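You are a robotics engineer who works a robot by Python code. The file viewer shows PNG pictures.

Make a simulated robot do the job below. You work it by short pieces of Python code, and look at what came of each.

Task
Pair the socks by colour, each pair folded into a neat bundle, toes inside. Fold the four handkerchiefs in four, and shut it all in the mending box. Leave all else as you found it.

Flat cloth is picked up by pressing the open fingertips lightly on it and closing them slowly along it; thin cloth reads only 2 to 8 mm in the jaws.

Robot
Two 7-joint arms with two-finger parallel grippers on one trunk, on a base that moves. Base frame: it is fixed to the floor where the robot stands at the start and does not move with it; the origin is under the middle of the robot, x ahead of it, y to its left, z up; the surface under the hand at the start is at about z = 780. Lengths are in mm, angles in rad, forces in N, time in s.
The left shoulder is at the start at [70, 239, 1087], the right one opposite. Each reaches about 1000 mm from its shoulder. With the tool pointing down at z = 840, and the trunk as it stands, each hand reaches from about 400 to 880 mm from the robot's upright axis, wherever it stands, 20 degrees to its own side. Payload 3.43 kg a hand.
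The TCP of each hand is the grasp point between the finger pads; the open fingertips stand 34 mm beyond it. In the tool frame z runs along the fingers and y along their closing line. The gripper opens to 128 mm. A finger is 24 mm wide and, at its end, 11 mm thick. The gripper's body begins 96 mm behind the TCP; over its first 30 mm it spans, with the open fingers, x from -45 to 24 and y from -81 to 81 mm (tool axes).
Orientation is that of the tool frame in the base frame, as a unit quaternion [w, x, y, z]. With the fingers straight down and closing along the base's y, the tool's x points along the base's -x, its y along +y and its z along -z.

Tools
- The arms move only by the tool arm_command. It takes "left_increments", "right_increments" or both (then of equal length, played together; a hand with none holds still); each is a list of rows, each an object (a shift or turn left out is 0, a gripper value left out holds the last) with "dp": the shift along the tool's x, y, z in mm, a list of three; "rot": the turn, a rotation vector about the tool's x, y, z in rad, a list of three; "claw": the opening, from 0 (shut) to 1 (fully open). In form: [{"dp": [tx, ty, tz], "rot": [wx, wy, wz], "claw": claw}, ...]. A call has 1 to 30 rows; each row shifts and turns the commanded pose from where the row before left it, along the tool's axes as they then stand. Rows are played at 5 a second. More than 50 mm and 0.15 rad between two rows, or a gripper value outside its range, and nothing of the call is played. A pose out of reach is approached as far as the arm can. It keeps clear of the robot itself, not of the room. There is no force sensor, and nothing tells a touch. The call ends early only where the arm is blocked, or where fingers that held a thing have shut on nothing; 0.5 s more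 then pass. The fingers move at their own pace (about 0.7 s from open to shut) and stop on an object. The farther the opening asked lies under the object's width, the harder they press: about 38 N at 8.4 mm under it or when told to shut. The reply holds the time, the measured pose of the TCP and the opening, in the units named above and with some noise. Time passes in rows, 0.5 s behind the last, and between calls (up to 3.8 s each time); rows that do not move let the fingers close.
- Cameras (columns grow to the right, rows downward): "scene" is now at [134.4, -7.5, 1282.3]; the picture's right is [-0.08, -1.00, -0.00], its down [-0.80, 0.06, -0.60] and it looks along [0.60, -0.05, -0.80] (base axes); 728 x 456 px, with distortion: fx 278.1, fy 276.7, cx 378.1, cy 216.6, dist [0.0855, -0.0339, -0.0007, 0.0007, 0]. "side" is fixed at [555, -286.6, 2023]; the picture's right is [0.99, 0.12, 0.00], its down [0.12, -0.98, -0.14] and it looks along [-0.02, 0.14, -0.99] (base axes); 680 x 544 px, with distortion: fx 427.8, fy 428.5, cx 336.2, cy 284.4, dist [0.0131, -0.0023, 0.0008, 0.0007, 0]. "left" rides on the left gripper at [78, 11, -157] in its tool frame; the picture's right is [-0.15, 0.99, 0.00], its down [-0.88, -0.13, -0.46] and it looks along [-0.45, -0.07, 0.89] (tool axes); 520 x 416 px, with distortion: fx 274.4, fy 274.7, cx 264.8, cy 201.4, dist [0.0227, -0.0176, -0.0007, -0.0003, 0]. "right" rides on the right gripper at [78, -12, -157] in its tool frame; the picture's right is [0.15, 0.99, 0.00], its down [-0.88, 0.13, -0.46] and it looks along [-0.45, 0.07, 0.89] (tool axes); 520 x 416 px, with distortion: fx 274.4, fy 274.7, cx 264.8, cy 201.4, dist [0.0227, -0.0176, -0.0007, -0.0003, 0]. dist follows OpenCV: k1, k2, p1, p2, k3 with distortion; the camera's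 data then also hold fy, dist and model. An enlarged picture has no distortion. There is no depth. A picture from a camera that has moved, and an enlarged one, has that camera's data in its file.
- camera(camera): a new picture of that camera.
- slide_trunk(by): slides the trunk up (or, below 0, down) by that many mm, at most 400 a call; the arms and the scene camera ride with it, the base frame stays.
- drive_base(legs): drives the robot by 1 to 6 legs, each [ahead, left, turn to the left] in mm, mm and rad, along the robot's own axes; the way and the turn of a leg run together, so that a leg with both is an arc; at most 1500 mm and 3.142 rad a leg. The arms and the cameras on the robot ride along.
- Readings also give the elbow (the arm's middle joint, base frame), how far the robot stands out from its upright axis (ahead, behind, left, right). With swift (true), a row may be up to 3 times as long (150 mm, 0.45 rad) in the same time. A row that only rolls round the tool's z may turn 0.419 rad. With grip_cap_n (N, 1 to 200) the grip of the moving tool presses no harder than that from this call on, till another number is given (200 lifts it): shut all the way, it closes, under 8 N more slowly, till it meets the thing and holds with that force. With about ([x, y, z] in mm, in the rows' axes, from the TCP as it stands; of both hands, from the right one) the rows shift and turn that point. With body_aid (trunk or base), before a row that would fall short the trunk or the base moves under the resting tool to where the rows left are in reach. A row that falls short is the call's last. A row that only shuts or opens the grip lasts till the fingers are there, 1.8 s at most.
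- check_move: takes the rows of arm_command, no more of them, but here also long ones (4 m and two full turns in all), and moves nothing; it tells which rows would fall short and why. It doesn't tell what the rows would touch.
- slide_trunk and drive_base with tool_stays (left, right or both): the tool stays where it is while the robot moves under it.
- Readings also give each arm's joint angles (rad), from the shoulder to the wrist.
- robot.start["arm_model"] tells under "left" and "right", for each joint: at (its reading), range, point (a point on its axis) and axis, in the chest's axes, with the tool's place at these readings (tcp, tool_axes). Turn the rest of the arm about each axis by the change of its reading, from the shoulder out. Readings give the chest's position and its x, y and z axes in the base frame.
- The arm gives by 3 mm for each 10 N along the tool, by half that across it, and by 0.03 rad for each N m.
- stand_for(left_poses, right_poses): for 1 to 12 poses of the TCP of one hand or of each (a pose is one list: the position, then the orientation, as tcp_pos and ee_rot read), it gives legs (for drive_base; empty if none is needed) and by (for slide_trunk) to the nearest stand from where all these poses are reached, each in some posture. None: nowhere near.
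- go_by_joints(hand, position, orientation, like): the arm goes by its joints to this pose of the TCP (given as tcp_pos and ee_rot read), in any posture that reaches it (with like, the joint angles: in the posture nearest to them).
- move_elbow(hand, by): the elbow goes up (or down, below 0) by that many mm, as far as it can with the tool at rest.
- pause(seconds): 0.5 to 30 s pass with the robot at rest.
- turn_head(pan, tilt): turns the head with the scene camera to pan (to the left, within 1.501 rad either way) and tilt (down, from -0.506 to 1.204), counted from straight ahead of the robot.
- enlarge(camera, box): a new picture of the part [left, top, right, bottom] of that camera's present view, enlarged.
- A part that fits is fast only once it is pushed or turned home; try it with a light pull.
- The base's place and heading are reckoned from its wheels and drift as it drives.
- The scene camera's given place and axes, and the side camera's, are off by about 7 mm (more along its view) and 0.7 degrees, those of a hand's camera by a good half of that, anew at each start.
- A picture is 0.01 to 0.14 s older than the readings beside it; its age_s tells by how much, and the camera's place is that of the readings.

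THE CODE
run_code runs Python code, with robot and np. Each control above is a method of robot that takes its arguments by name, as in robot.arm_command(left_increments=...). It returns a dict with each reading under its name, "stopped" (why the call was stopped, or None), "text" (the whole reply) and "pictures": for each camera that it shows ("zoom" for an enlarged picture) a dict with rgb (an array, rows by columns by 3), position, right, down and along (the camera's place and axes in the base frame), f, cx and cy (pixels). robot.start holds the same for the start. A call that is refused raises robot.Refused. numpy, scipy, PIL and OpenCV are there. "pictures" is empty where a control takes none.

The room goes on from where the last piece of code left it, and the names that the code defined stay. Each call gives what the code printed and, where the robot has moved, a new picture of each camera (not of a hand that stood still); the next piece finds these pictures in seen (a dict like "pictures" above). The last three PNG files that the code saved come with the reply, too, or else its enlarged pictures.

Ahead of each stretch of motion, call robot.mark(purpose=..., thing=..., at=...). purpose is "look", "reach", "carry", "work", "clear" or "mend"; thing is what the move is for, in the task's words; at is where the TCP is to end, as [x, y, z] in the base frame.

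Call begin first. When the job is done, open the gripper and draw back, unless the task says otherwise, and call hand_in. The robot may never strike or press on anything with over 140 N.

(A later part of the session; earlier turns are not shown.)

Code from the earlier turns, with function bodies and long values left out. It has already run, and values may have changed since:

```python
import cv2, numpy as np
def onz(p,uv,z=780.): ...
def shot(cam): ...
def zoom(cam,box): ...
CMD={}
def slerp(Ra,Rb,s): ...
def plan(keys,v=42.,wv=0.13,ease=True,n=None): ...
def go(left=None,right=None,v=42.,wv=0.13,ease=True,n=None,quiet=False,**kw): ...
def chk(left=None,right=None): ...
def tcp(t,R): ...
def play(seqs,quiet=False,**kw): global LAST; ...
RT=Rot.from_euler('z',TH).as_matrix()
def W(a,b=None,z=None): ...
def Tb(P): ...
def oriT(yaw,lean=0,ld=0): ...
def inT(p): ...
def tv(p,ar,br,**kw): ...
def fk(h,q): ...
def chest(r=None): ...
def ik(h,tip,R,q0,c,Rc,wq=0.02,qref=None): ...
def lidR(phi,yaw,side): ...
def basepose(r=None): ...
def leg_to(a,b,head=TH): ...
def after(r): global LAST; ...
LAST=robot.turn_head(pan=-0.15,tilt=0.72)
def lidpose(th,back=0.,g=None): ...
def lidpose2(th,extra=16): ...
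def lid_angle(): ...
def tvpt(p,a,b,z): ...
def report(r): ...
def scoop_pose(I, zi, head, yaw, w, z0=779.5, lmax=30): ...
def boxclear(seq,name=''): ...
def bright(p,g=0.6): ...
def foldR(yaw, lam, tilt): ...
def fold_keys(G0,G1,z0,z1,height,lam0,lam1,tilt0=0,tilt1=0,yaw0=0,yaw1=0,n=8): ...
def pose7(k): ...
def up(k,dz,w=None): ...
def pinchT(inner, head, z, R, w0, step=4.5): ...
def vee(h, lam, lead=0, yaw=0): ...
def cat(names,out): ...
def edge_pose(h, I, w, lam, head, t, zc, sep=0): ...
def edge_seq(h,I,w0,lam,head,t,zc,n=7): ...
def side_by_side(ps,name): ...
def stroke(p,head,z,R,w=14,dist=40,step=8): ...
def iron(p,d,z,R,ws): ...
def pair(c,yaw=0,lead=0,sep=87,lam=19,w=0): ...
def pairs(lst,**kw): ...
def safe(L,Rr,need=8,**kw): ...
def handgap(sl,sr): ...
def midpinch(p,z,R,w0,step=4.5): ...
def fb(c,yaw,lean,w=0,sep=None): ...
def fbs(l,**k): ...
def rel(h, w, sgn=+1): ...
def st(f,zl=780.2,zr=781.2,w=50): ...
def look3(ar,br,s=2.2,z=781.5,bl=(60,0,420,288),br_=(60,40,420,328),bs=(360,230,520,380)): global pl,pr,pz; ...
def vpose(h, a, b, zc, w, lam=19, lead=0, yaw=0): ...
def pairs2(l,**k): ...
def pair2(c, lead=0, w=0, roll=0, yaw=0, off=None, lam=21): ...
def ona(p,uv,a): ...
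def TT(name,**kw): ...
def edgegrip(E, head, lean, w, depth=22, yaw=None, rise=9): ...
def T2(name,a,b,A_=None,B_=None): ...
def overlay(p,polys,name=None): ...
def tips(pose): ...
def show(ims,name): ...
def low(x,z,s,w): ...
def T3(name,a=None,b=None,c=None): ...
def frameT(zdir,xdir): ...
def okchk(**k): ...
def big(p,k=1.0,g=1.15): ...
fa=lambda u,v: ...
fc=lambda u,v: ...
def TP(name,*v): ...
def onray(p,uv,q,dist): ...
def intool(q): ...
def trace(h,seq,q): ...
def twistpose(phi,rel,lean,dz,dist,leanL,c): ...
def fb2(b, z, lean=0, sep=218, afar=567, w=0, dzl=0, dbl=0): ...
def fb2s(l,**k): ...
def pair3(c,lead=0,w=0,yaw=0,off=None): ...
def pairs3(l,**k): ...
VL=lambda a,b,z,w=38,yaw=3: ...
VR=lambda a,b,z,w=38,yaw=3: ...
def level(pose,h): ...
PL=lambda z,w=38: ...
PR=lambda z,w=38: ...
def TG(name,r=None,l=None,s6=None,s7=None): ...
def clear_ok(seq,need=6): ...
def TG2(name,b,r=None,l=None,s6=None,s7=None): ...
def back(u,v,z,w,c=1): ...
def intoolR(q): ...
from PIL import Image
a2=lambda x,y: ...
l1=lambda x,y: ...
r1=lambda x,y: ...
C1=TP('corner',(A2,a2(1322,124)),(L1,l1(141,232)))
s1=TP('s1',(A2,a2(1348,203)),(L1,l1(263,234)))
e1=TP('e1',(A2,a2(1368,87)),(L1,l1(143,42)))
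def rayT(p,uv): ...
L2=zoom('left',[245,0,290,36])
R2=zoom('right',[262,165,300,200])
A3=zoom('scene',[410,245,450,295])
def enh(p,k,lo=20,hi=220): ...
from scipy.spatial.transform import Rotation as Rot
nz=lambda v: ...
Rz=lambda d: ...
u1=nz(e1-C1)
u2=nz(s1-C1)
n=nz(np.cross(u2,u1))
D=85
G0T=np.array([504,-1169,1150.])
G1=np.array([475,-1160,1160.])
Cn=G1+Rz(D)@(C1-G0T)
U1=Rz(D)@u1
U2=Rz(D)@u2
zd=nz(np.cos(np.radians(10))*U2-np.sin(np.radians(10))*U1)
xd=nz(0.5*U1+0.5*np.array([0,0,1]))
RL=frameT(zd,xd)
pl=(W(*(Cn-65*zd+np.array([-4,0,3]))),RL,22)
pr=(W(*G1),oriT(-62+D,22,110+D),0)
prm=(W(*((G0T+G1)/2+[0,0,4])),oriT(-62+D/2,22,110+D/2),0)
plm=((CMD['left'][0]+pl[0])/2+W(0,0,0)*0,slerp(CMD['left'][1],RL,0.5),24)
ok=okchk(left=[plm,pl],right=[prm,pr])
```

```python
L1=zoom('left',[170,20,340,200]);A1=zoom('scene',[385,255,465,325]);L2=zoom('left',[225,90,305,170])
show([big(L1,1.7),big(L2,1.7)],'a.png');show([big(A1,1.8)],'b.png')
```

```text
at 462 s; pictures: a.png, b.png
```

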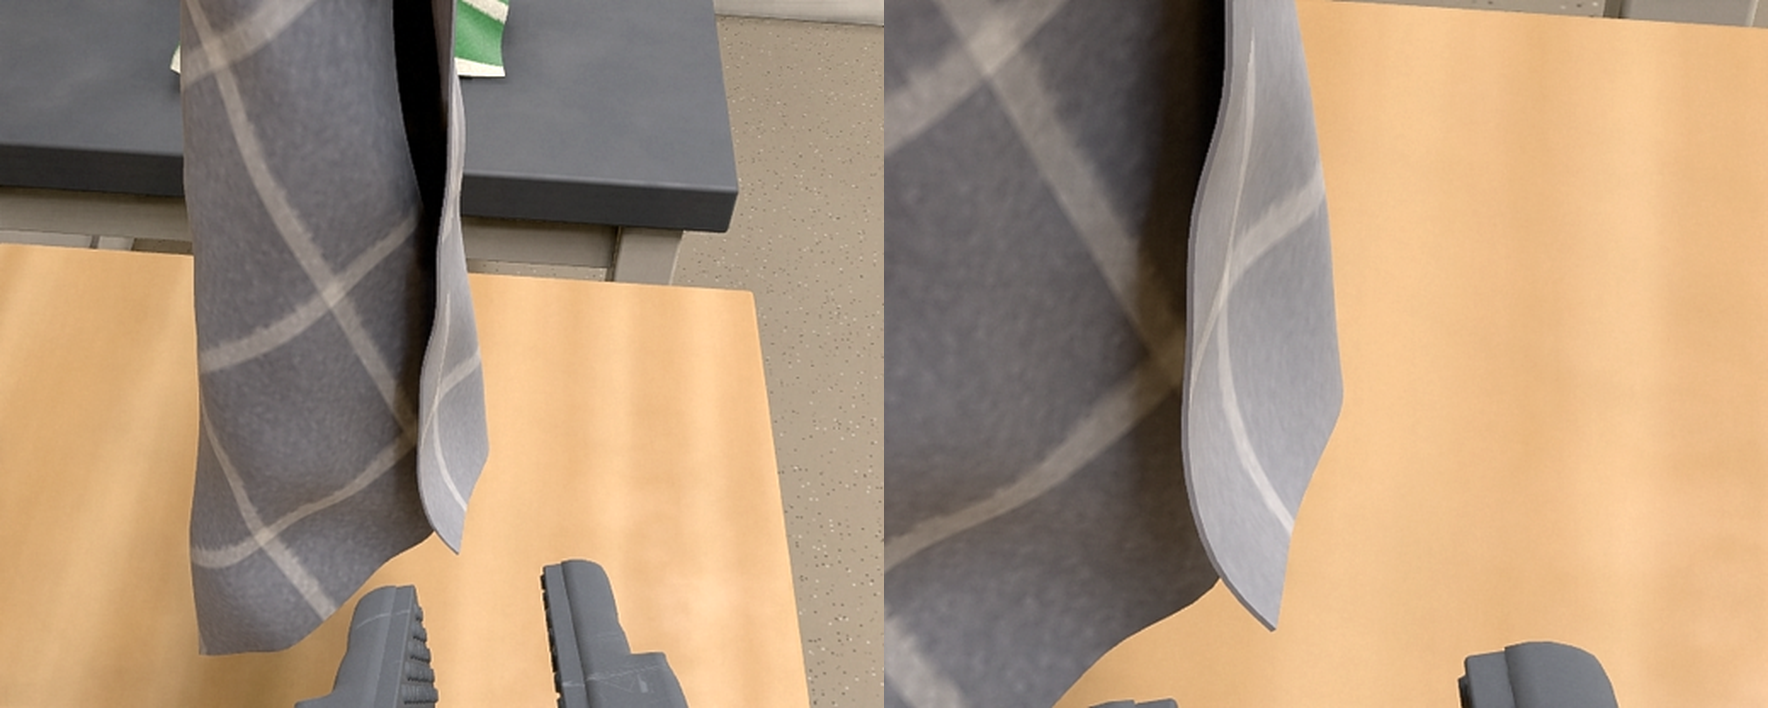

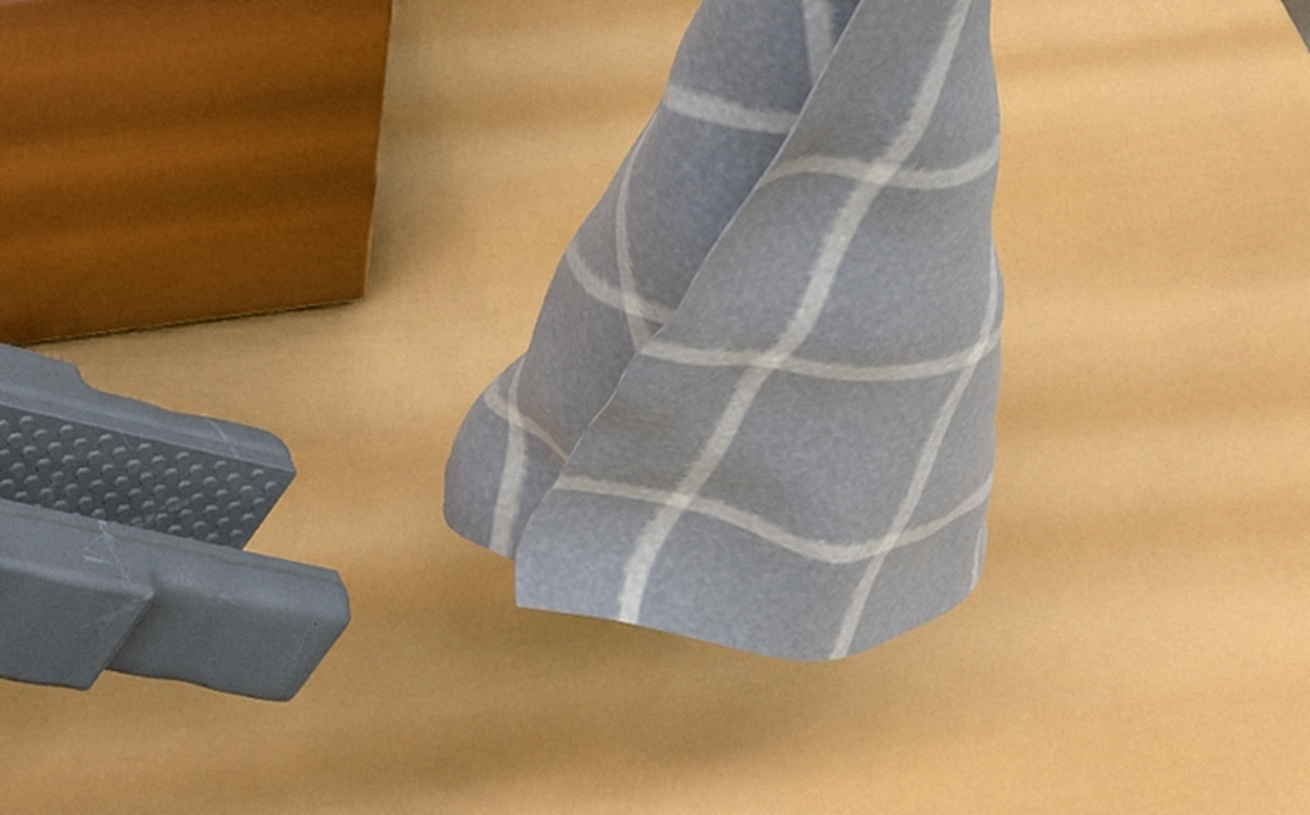

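```python
a1=lambda x,y:(x/1.8,y/1.8); l1=lambda x,y:(x/1.7,y/1.7); l2=lambda x,y:((x-884)/1.7,y/1.7)
C1=TP('corner',(A1,a1(518,606)),(L2,l2(1273,630)))
s1=TP('s1',(A1,a1(629,622)),(L2,l2(1291,527)))
e1=TP('e1',(A1,a1(556,483)),(L2,l2(1189,400)))
x1=TP('x1',(A1,a1(682,498)),(L2,l2(1223,295)))
i1=TP('i1',(A1,a1(500,553)),(L1,l1(328,612)))
i2=TP('i2',(A1,a1(517,415)),(L1,l1(260,540)))
i3=TP('i3',(A1,a1(630,300)),(L1,l1(330,300)))
i4=TP('i4',(A1,a1(568,460)),(L1,l1(365,470)))
tl=tcp('left');print(tl)
RLt=RT.T@CMD['left'][1]; tipT=Tb(CMD['left'][0])+np.array([0.3,0.6,2.6])
for nme,P in dict(C=C1,s1=s1,e1=e1,x1=x1,i1=i1,i2=i2,i3=i3,i4=i4).items(): print(nme,np.round(RLt.T@(P-tipT),1))
# check with the fingertips
f1=TP('farfinger top corner',(A1,a1(295,470)),(L1,l1(417,590)));print(np.round(RLt.T@(f1-tipT),1))
```

```text
corner [  453.9 -1094.3   929. ] [0.1, 0.1]
s1 [  452.6 -1117.    919.3] [0.1, 0.1]
e1 [  463.4 -1101.8   954.5] [0.3, 0.3]
x1 [  461.7 -1126.9   944.9] [0.9, 0.9]
i1 [  487.7 -1102.4   891.1] [0.2, 0.2]
i2 [  504.3 -1107.8   913.9] [0.6, 0.6]
i3 [  483.7 -1118.9   979.8] [1.0, 1.0]
i4 [  476.7 -1109.    940.1] [0.3, 0.3]
Traceback (most recent call last):
  File "code222", line 11, in <module>
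    tl=tcp('left');print(tl)
TypeError: tcp() missing 1 required positional argument: 'R'
at 462 s; pictures: none, as the robot has not moved
```

```python
RLt=RT.T@CMD['left'][1]; tipT=Tb(CMD['left'][0])+np.array([0.3,0.6,2.6])
for nme,P in dict(C=C1,s1=s1,e1=e1,x1=x1,i1=i1,i2=i2,i3=i3,i4=i4).items(): print(nme,np.round(RLt.T@(P-tipT),1))
f1=TP('farfinger top corner',(A1,a1(295,470)),(L1,l1(417,590)));print(np.round(RLt.T@(f1-tipT),1))
f2=TP('nearfinger top outer corner',(A1,a1(345,578)),(L1,l1(592,562)));print(np.round(RLt.T@(f2-tipT),1))
```

```text
C [-5.2 -6.8 58. ]
s1 [-1.6 -4.9 82.4]
e1 [ 21.9 -10.7  50.7]
x1 [26.6 -8.1 77.1]
i1 [-25.2 -45.9  84.8]
i2 [  0.  -57.4  77.2]
i3 [ 55.9 -24.1  51.7]
i4 [ 16.5 -25.5  64.4]
farfinger top corner [  461.  -1049.9   974.3] [0.6, 0.6]
[ 10.7 -10.3  -3.7]
nearfinger top outer corner [  431.5 -1051.9   984.1] [1.8, 1.8]
[13.7 20.5 -7.1]
at 462 s; pictures: none, as the robot has not moved
```

```python
P0,RL0,_=CMD['left']
k1=(P0+RL0@np.array([3,-4.5,36]),RL0,22);k2=(P0+RL0@np.array([4,-5,75]),RL0,22)
if okchk(left=[k1,k2]):
    robot.mark(purpose='reach',thing='grey handkerchief corner',at=list(map(float,k2[0])))
    go(left=[k1,k2],n=6)
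L1=zoom('left',[205,90,335,210]);A1=zoom('scene',[385,270,455,325])
show([big(L1,1.6),big(A1,1.4)],'a.png')
```

```text
every row is in reach
t=463.3 | l T[  454.1 -1114.    927.1] err [0.4 0.3 1.8] 0.6deg w=22.3 | r T[  474.2 -1160.2  1161. ] err [-0.8 -0.2  1. ] 0.3deg w=1.5
at 463 s; pictures: scene, left, side, a.png
```

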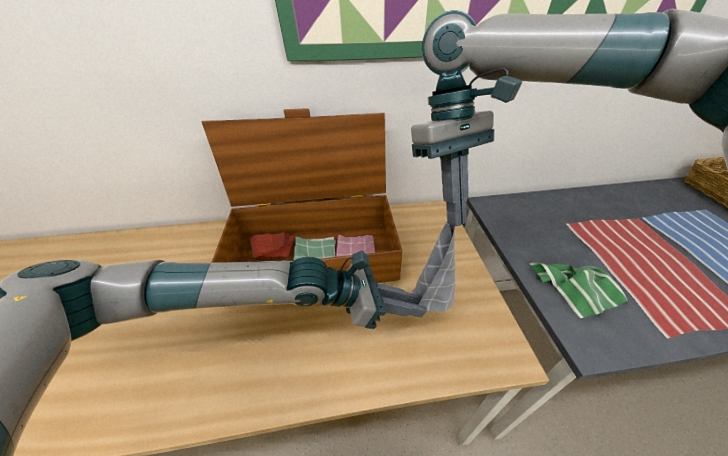

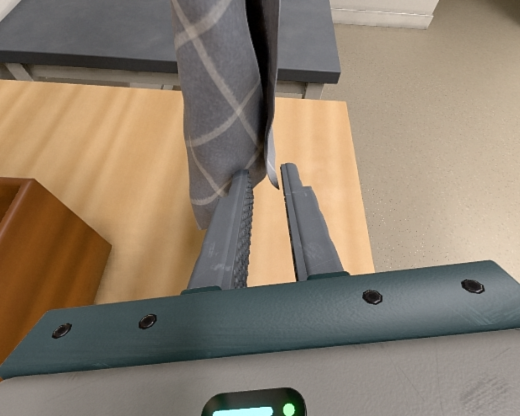

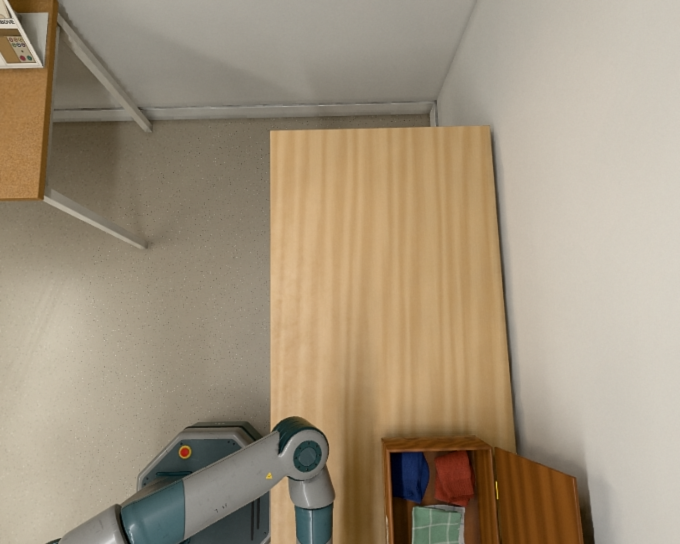

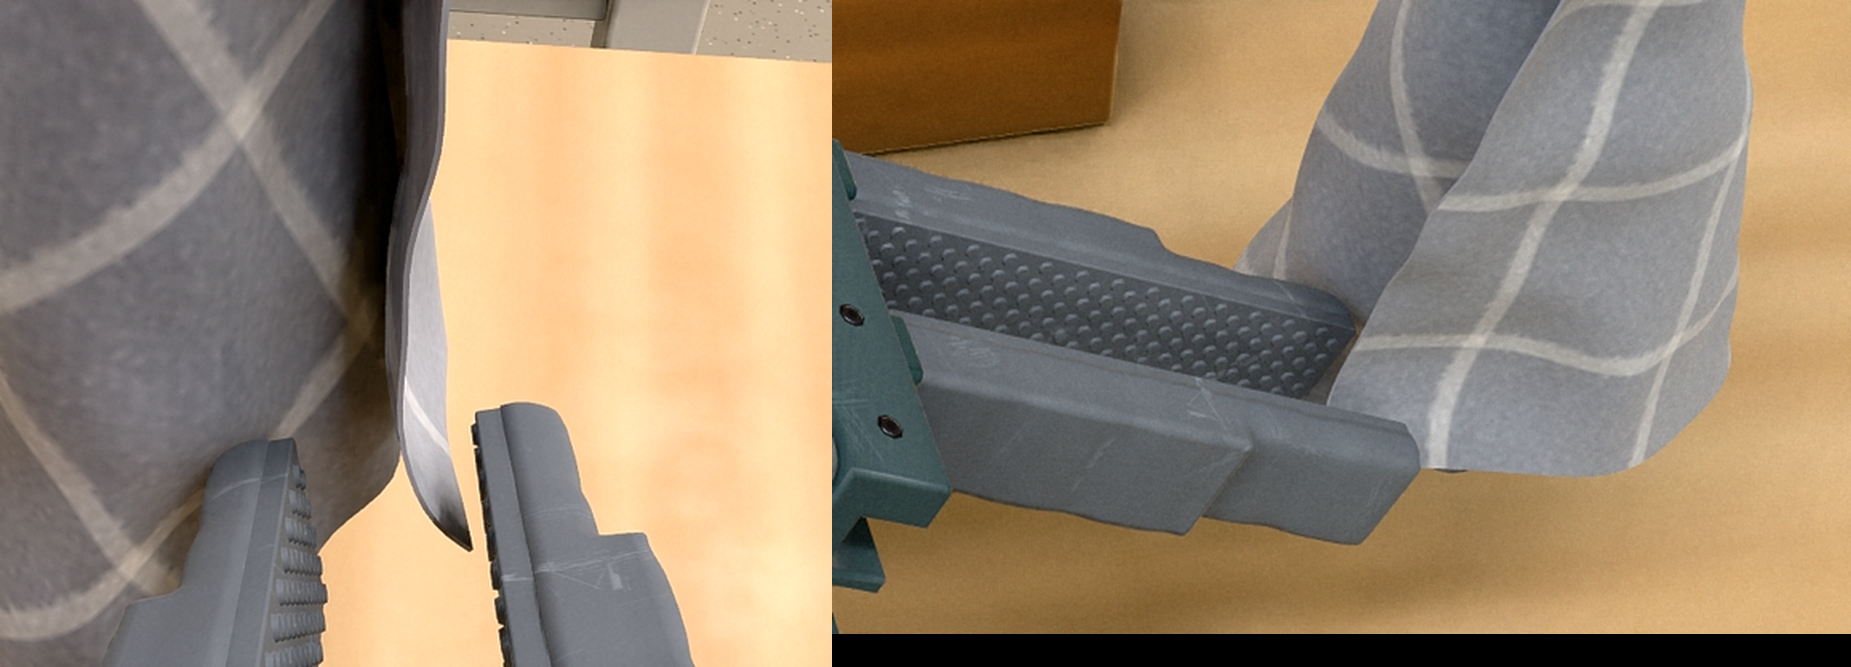

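```python
a1=lambda x,y:((x-832)/1.4,y/1.4); l1=lambda x,y:(x/1.6,y/1.6)
RLt=RT.T@CMD['left'][1]; tipT=Tb(CMD['left'][0])+np.array([0.4,0.3,1.8])
s1=TP('s1',(A1,a1(1437,467)),(L1,l1(447,446)))
e1=TP('e1',(A1,a1(1352,345)),(L1,l1(402,330)))
e1b=TP('e1',(A1,a1(1352,345)),(L1,l1(403,400)))
for P in (s1,e1,e1b): print(np.round(RLt.T@(P-tipT),1))
Cc=onray(L1,l1(470,548),W(*s1),24.7);print(Cc)
```

```text
s1 [  446.1 -1128.8   919.3] [0.5, 0.5]
e1 [  452.8 -1110.4   961. ] [3.2, 3.2]
e1 [  454.1 -1109.8   953.6] [0.1, 0.1]
[-0.4  8.  16.7]
[ 26.    7.  -21.1]
[ 19.8   4.3 -17.6]
(array([  446.5, -1087.3,   957.3]), array([  446.5, -1087.3,   957.3]))
at 463 s; pictures: none, as the robot has not moved
```

```python
P0,RL0,_=CMD['left']
k1=(P0+RL0@np.array([2,4,3]),RL0,16);k2=(P0+RL0@np.array([4,4.5,10]),RL0,15)
go(left=[k1,k2],n=3)
L1=zoom('left',[205,90,335,210]);A1=zoom('scene',[385,270,455,325])
show([big(L1,1.6),big(A1,1.4)],'a.png')
```

```text
t=465.7 | l T[  450.4 -1124.7   925.7] err [0.3 0.6 1.6] 0.5deg w=15.3 | r T[  474.4 -1160.4  1160.9] err [-0.6 -0.4  0.9] 0.3deg w=1.5
at 466 s; pictures: scene, left, side, a.png
```

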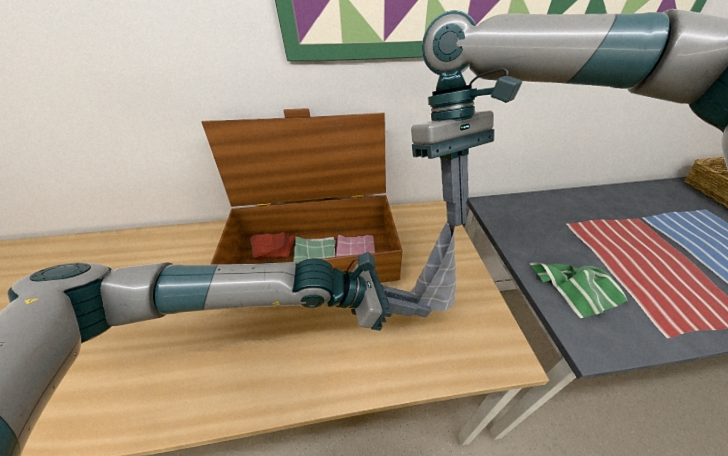

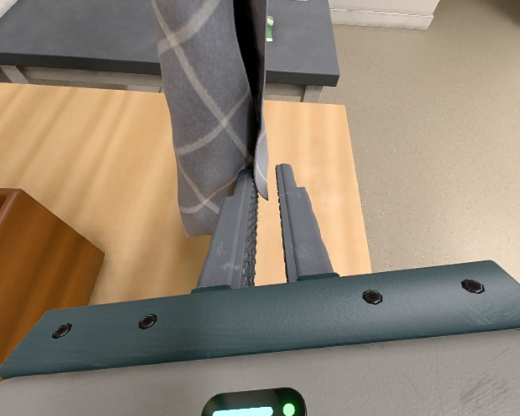

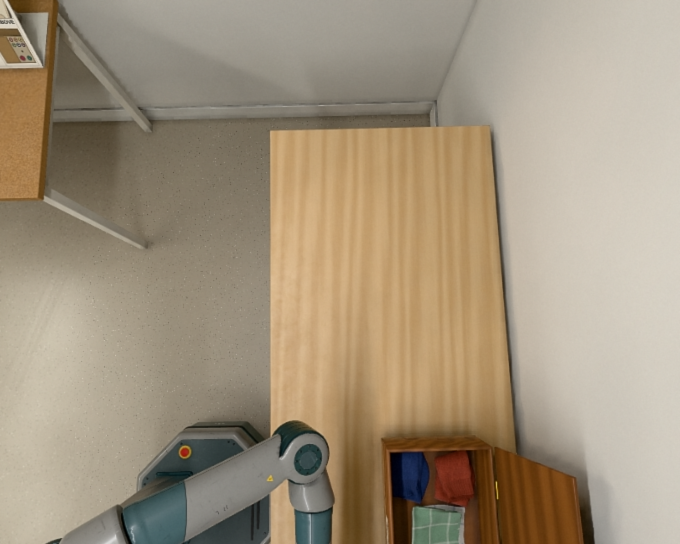

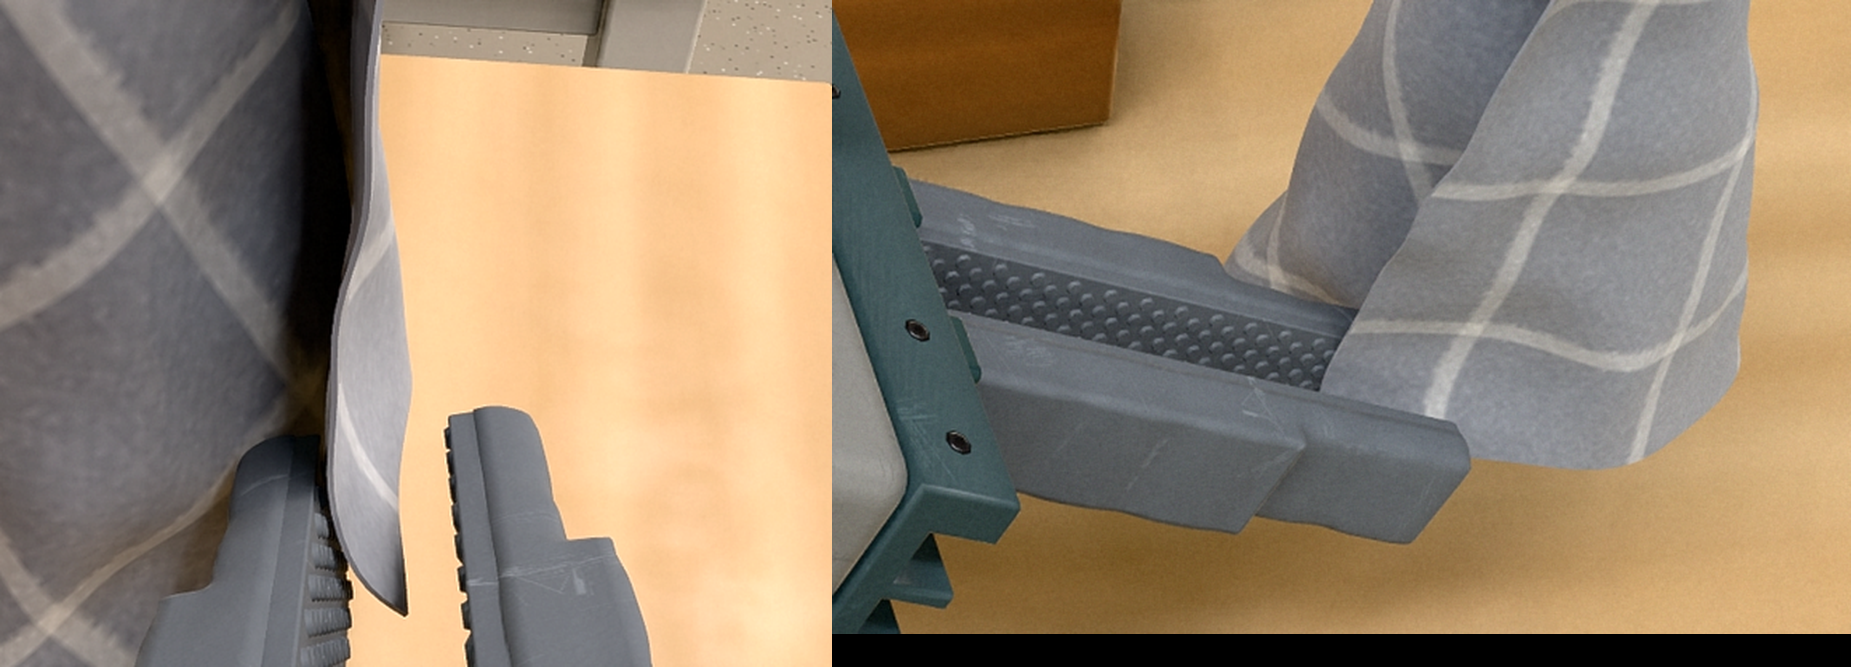

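```python
P0,RL0,_=CMD['left']
go(left=[(P0,RL0,0)],n=1)
print(LAST['left_grip_width'])
KL=[(W(422,-1120,965),oriT(113,46,-70),0),(W(382,-1122,1020),oriT(148,25,-38),0),(W(354,-1128,1045),oriT(172,8,-10),0),(W(345,-1130,1040),oriT(180),0)]
KR=[(W(510,-1150,1158),oriT(17,19,192),0),(W(545,-1140,1150),oriT(9,13,187),0),(W(563,-1132,1105),oriT(3,5,182),0),(W(567,-1130,1056),oriT(0),0)]
print(okchk(left=KL,right=KR))
for a,b in zip(KL,KR):
    try: print(handgap([a],[b]), np.linalg.norm(a[0]-b[0]))
    except Exception as e: print('hg',e)
L1=zoom('left',[205,90,335,210]);A1=zoom('scene',[385,270,455,325])
show([big(L1,1.6),big(A1,1.4)],'a.png')
```

```text
t=466.7 | l T[  450.8 -1125.    925.7] err [0.8 0.3 1.6] 0.5deg w=1.7 | r T[  474.3 -1160.4  1160.9] err [-0.7 -0.4  0.9] 0.3deg w=1.5 
1.7
every row is in reach
True
hand gap 108
None 214.2265156324025
hand gap 120
None 209.26777104943795
hand gap 55
None 217.47873459260333
hand gap 28
None 222.57582977493308
at 467 s; pictures: scene, left, side, a.png
```

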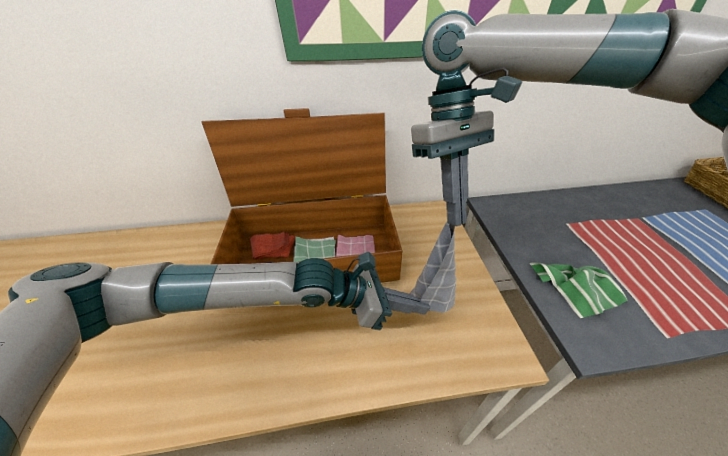

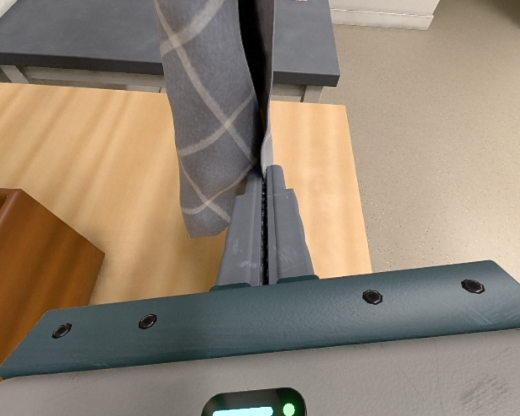

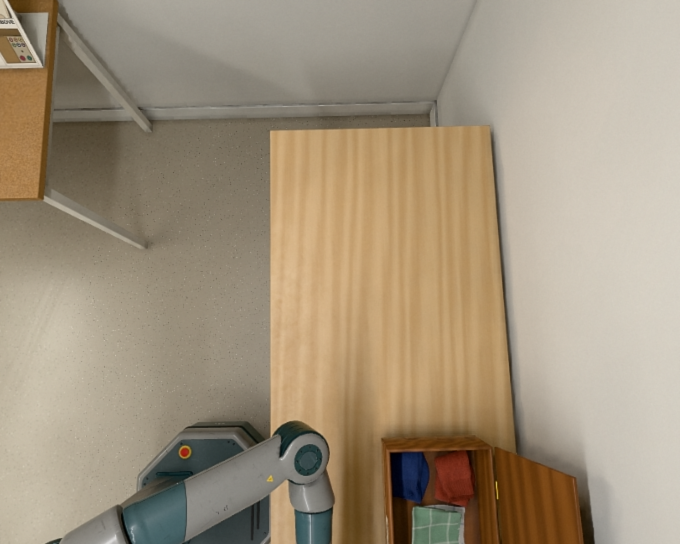

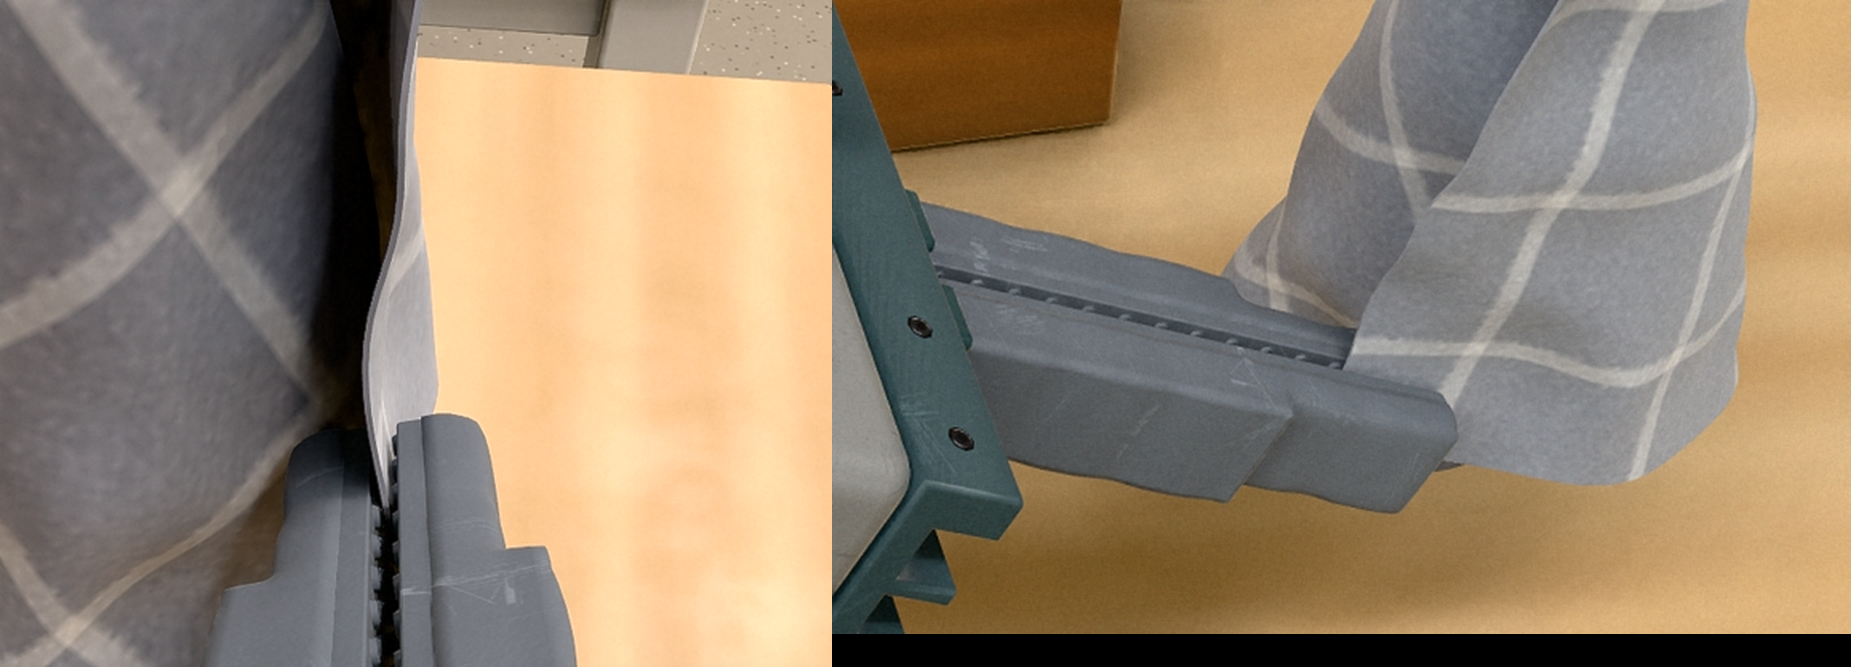

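```python
robot.mark(purpose='work',thing='grey handkerchief',at=list(map(float,KL[-1][0])))
go(left=KL,right=KR,n=20)
print(LAST['left_joint angles'],LAST['right_joint angles'])
A1=zoom('scene',[370,230,500,380]);L1=zoom('left',[130,0,400,260]);R1=zoom('right',[130,0,400,260])
show([big(A1,1.6)],'a.png');show([big(L1,1.6),big(R1,1.6)],'b.png')
```

```text
t=471.5 | l T[  344.5 -1130.7  1041.1] err [-0.5 -0.7  1.1] 0.4deg w=1.7 | r T[  565.3 -1129.7  1056.4] err [-1.7  0.3  0.4] 0.6deg w=1.5 
[1.524, -0.166, -1.478, 1.908, -1.59, 1.686, 2.082] [1.815, 0.637, -1.813, 1.864, 1.733, -1.421, 1.175]
at 472 s; pictures: scene, right, left, side, a.png, b.png
```

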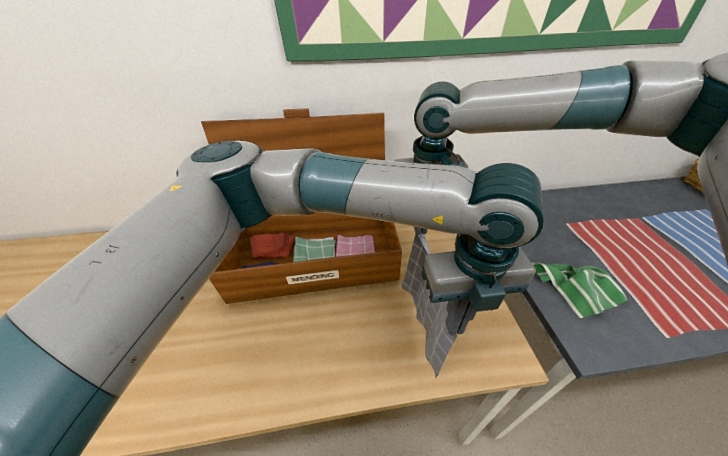

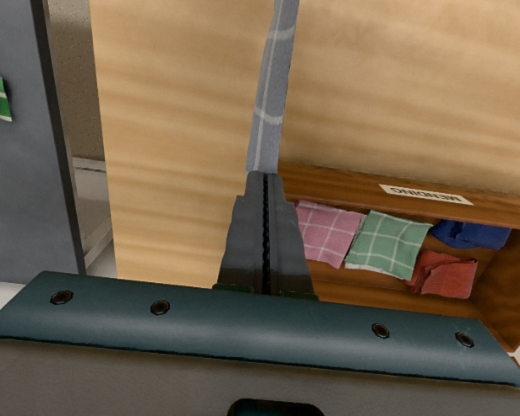

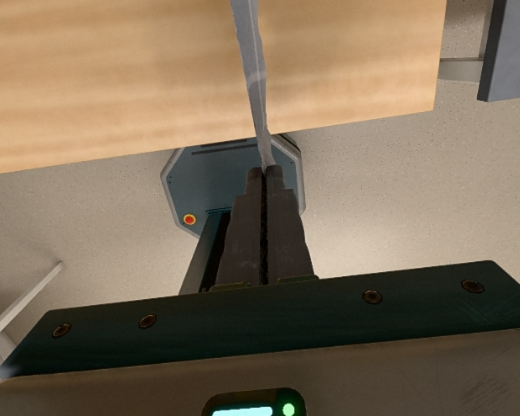

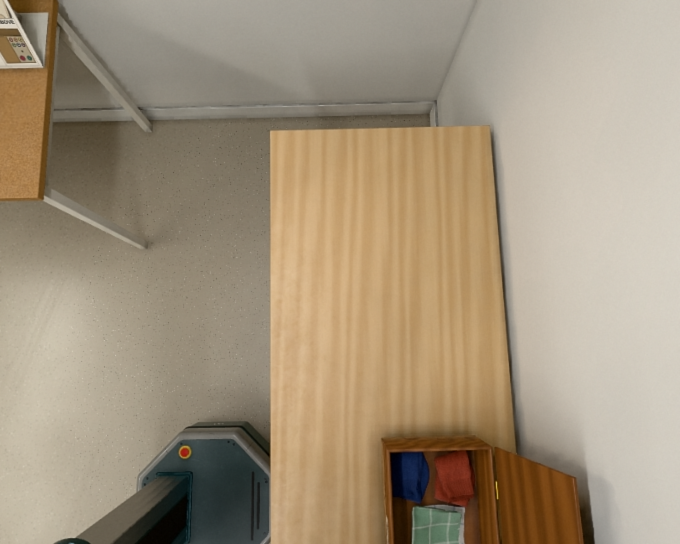

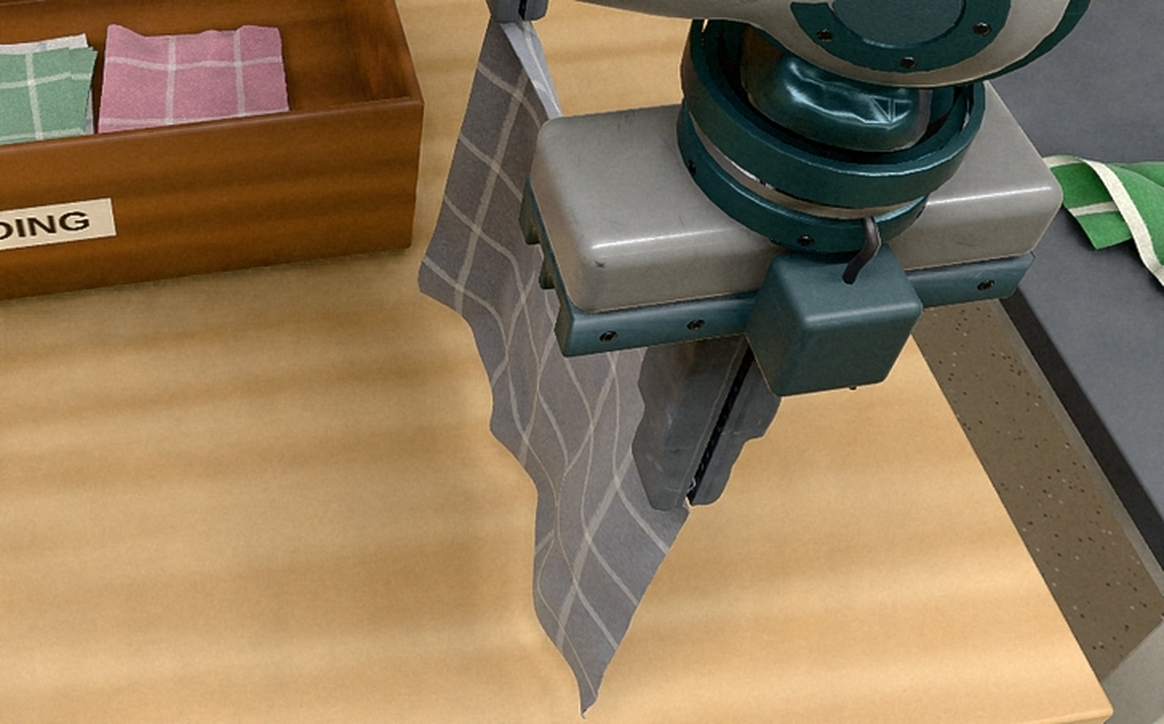

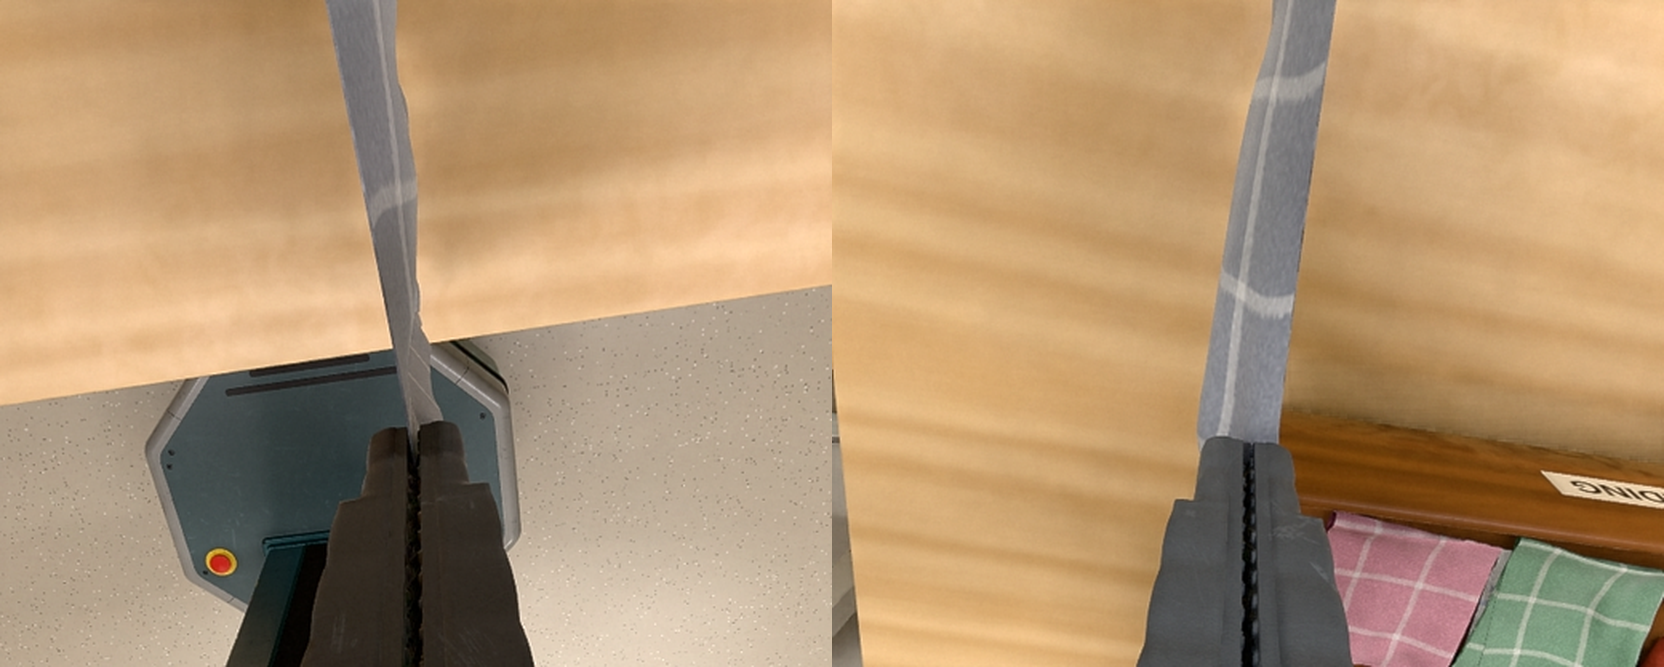

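```python
def onb(p,uv,b):
    o,d=rayT(p,uv);oT=Tb(o);dT=Tb(o+d)-oT;return oT+dT*(b-oT[1])/dT[1]
for b in (-1120,-1130,-1140):
    print(b,[np.round(onb(A1,(x/1.6,y/1.6),b)) for x,y in [(420,290),(585,716),(495,20),(478,65),(460,125),(442,190),(423,262),(668,548),(637,603),(617,655),(603,690)]])
R2=zoom('right',[215,90,315,200]);A2=zoom('scene',[395,222,440,262])
show([big(R2,1.6),big(A2,1.3)],'b.png')
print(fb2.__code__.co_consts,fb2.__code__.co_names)
a,b=fb2(-1000,850,20,dzl=-5,dbl=3)
print(np.round(Tb(a[0])),np.round(RT.T@a[1],2),np.round(Tb(b[0])),np.round(RT.T@b[1],2))
r=fb2s([(-1000,850,20),(-1010,840,25)]);print(type(r),len(r), r.keys() if isinstance(r,dict) else '')
```

```text
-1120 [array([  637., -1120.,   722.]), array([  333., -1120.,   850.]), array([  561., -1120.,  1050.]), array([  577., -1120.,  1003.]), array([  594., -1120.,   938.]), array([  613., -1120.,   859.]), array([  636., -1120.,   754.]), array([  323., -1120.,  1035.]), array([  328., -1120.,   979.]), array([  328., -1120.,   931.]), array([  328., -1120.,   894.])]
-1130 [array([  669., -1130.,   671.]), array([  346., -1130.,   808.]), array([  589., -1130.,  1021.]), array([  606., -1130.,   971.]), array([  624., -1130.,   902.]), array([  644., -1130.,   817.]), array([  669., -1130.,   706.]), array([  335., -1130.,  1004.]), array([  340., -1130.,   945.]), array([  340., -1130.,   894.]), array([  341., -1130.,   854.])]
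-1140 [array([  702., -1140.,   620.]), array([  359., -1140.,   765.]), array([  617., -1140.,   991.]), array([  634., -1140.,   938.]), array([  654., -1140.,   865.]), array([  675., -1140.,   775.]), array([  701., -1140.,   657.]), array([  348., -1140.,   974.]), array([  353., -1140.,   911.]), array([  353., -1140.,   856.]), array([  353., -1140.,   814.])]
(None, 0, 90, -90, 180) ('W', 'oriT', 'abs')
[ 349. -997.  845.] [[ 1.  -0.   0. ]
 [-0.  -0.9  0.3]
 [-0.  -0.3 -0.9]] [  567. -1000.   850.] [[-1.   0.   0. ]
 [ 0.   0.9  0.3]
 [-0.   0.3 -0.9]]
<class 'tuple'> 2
at 472 s; pictures: b.png
```

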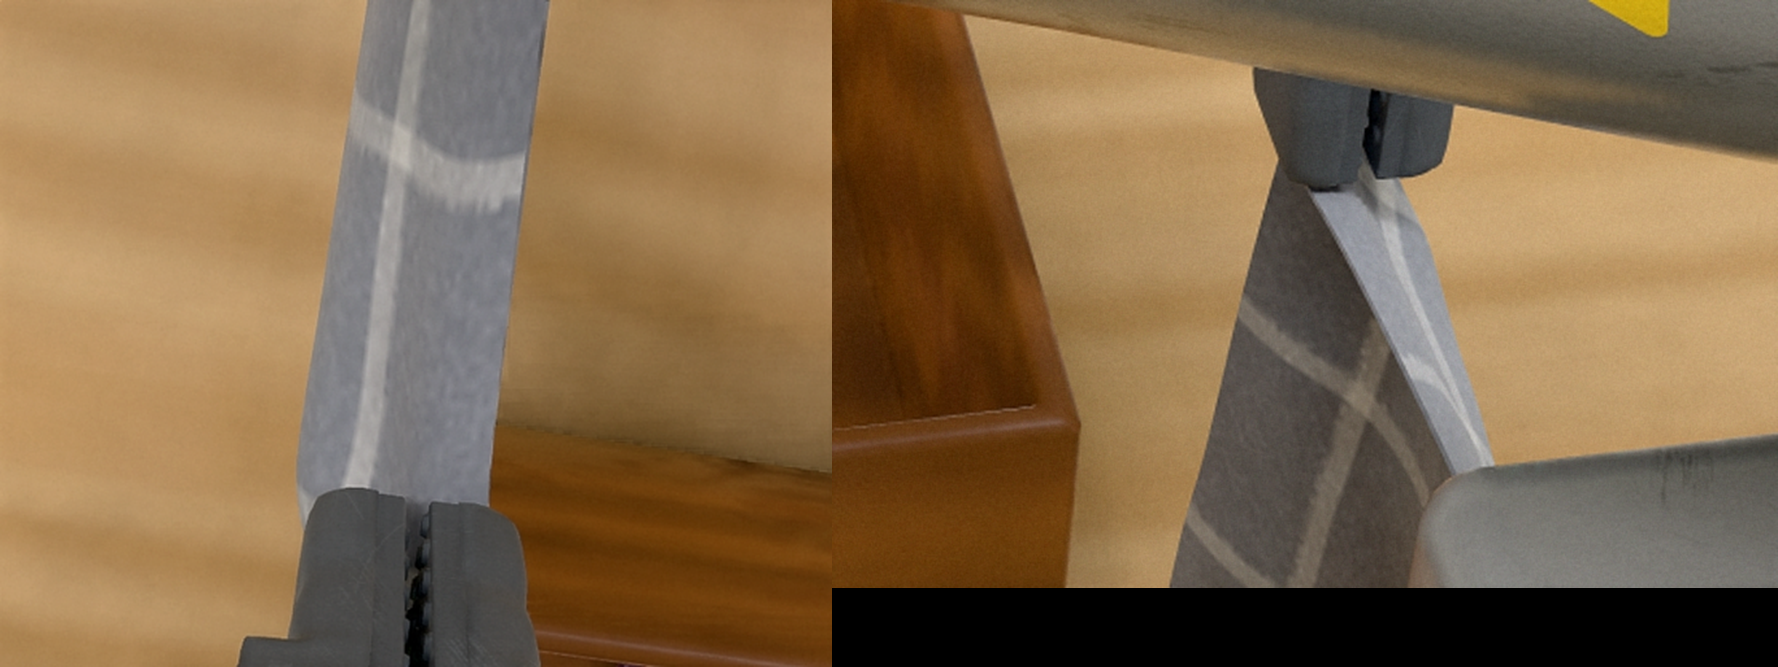

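```python
KL,KR=fb2s([(-1092,1024,-4),(-1035,989,-8),(-955,929,-12),(-876,868,-14)],sep=222,dzl=-8)
ok=okchk(left=KL,right=KR); print(ok, clear_ok(KR)); handgap(KL,KR)
if ok:
    robot.mark(purpose='work',thing='grey handkerchief',at=list(map(float,KR[-1][0])))
    go(left=KL,right=KR,n=14)
    print(LAST['left_joint angles'],LAST['right_joint angles'])
```

```text
every row is in reach
clearance to box 44, body over table 195
True True
hand gap 27
t=475.8 | l T[ 344.8 -874.3  860.9] err [-0.2  1.7  0.9] 0.5deg w=1.7 | r T[ 564.4 -873.3  869.4] err [-2.6  2.7  1.4] 0.4deg w=1.5 
[1.155, 0.667, -1.71, 2.417, -2.142, 1.332, 1.791] [1.515, -0.124, -1.957, 1.281, 1.583, -1.426, 1.405]
at 476 s; pictures: scene, right, left, side
```

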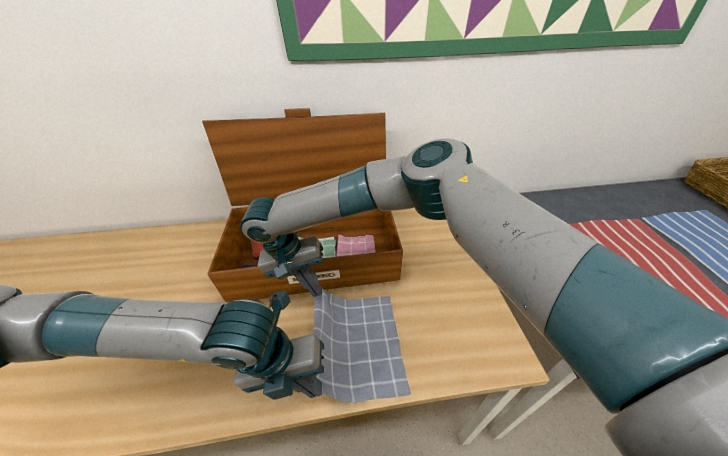

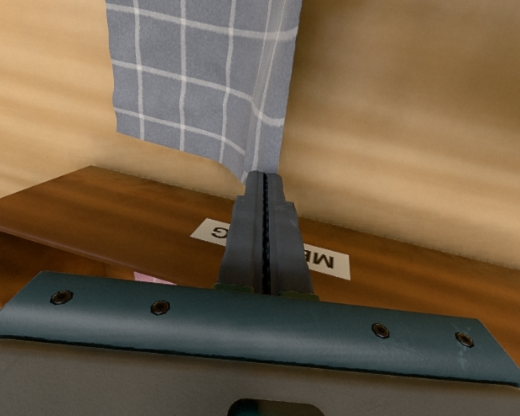

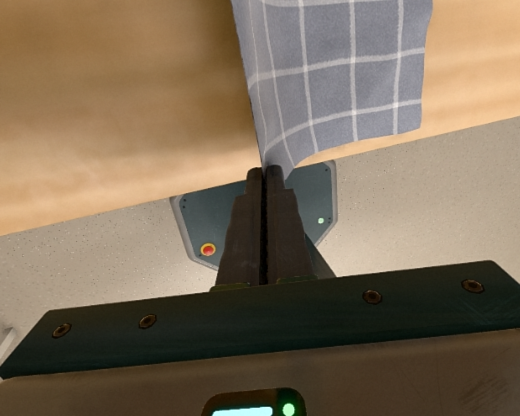

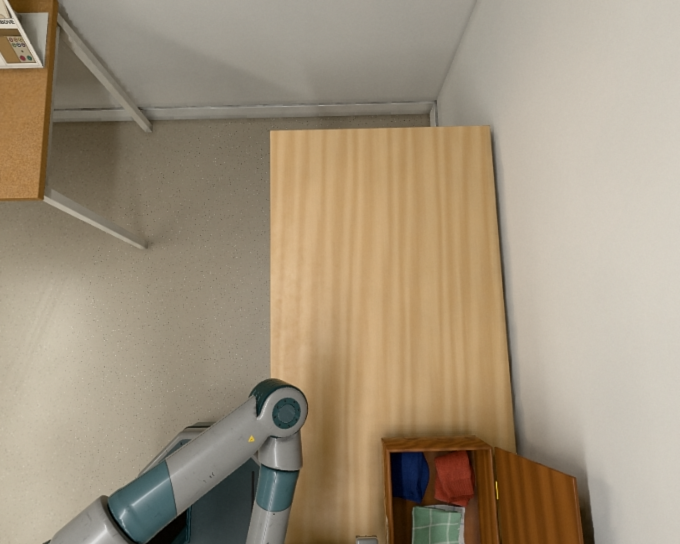

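```python
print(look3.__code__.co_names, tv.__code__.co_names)
S=shot('scene');Lc=shot('left');Rc=shot('right')
for nme,p,uvs in [('scene',S,[(389.5,297),(410.5,394.5)]),('right',Rc,[(117.5,132)]),('left',Lc,[(421,128)])]:
    print(nme,[np.round(Tb(onz(p,uv,781.5)),0) for uv in uvs])
A1=zoom('scene',[290,275,430,410]);R1=zoom('right',[90,0,320,200]);L1=zoom('left',[220,0,450,200])
show([big(A1,1.6)],'a.png');show([big(L1,1.6),big(R1,1.6)],'b.png')
```

```text
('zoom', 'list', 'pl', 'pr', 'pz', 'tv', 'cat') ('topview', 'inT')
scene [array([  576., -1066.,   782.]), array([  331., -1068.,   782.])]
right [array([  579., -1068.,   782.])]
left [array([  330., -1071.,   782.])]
at 476 s; pictures: a.png, b.png
```

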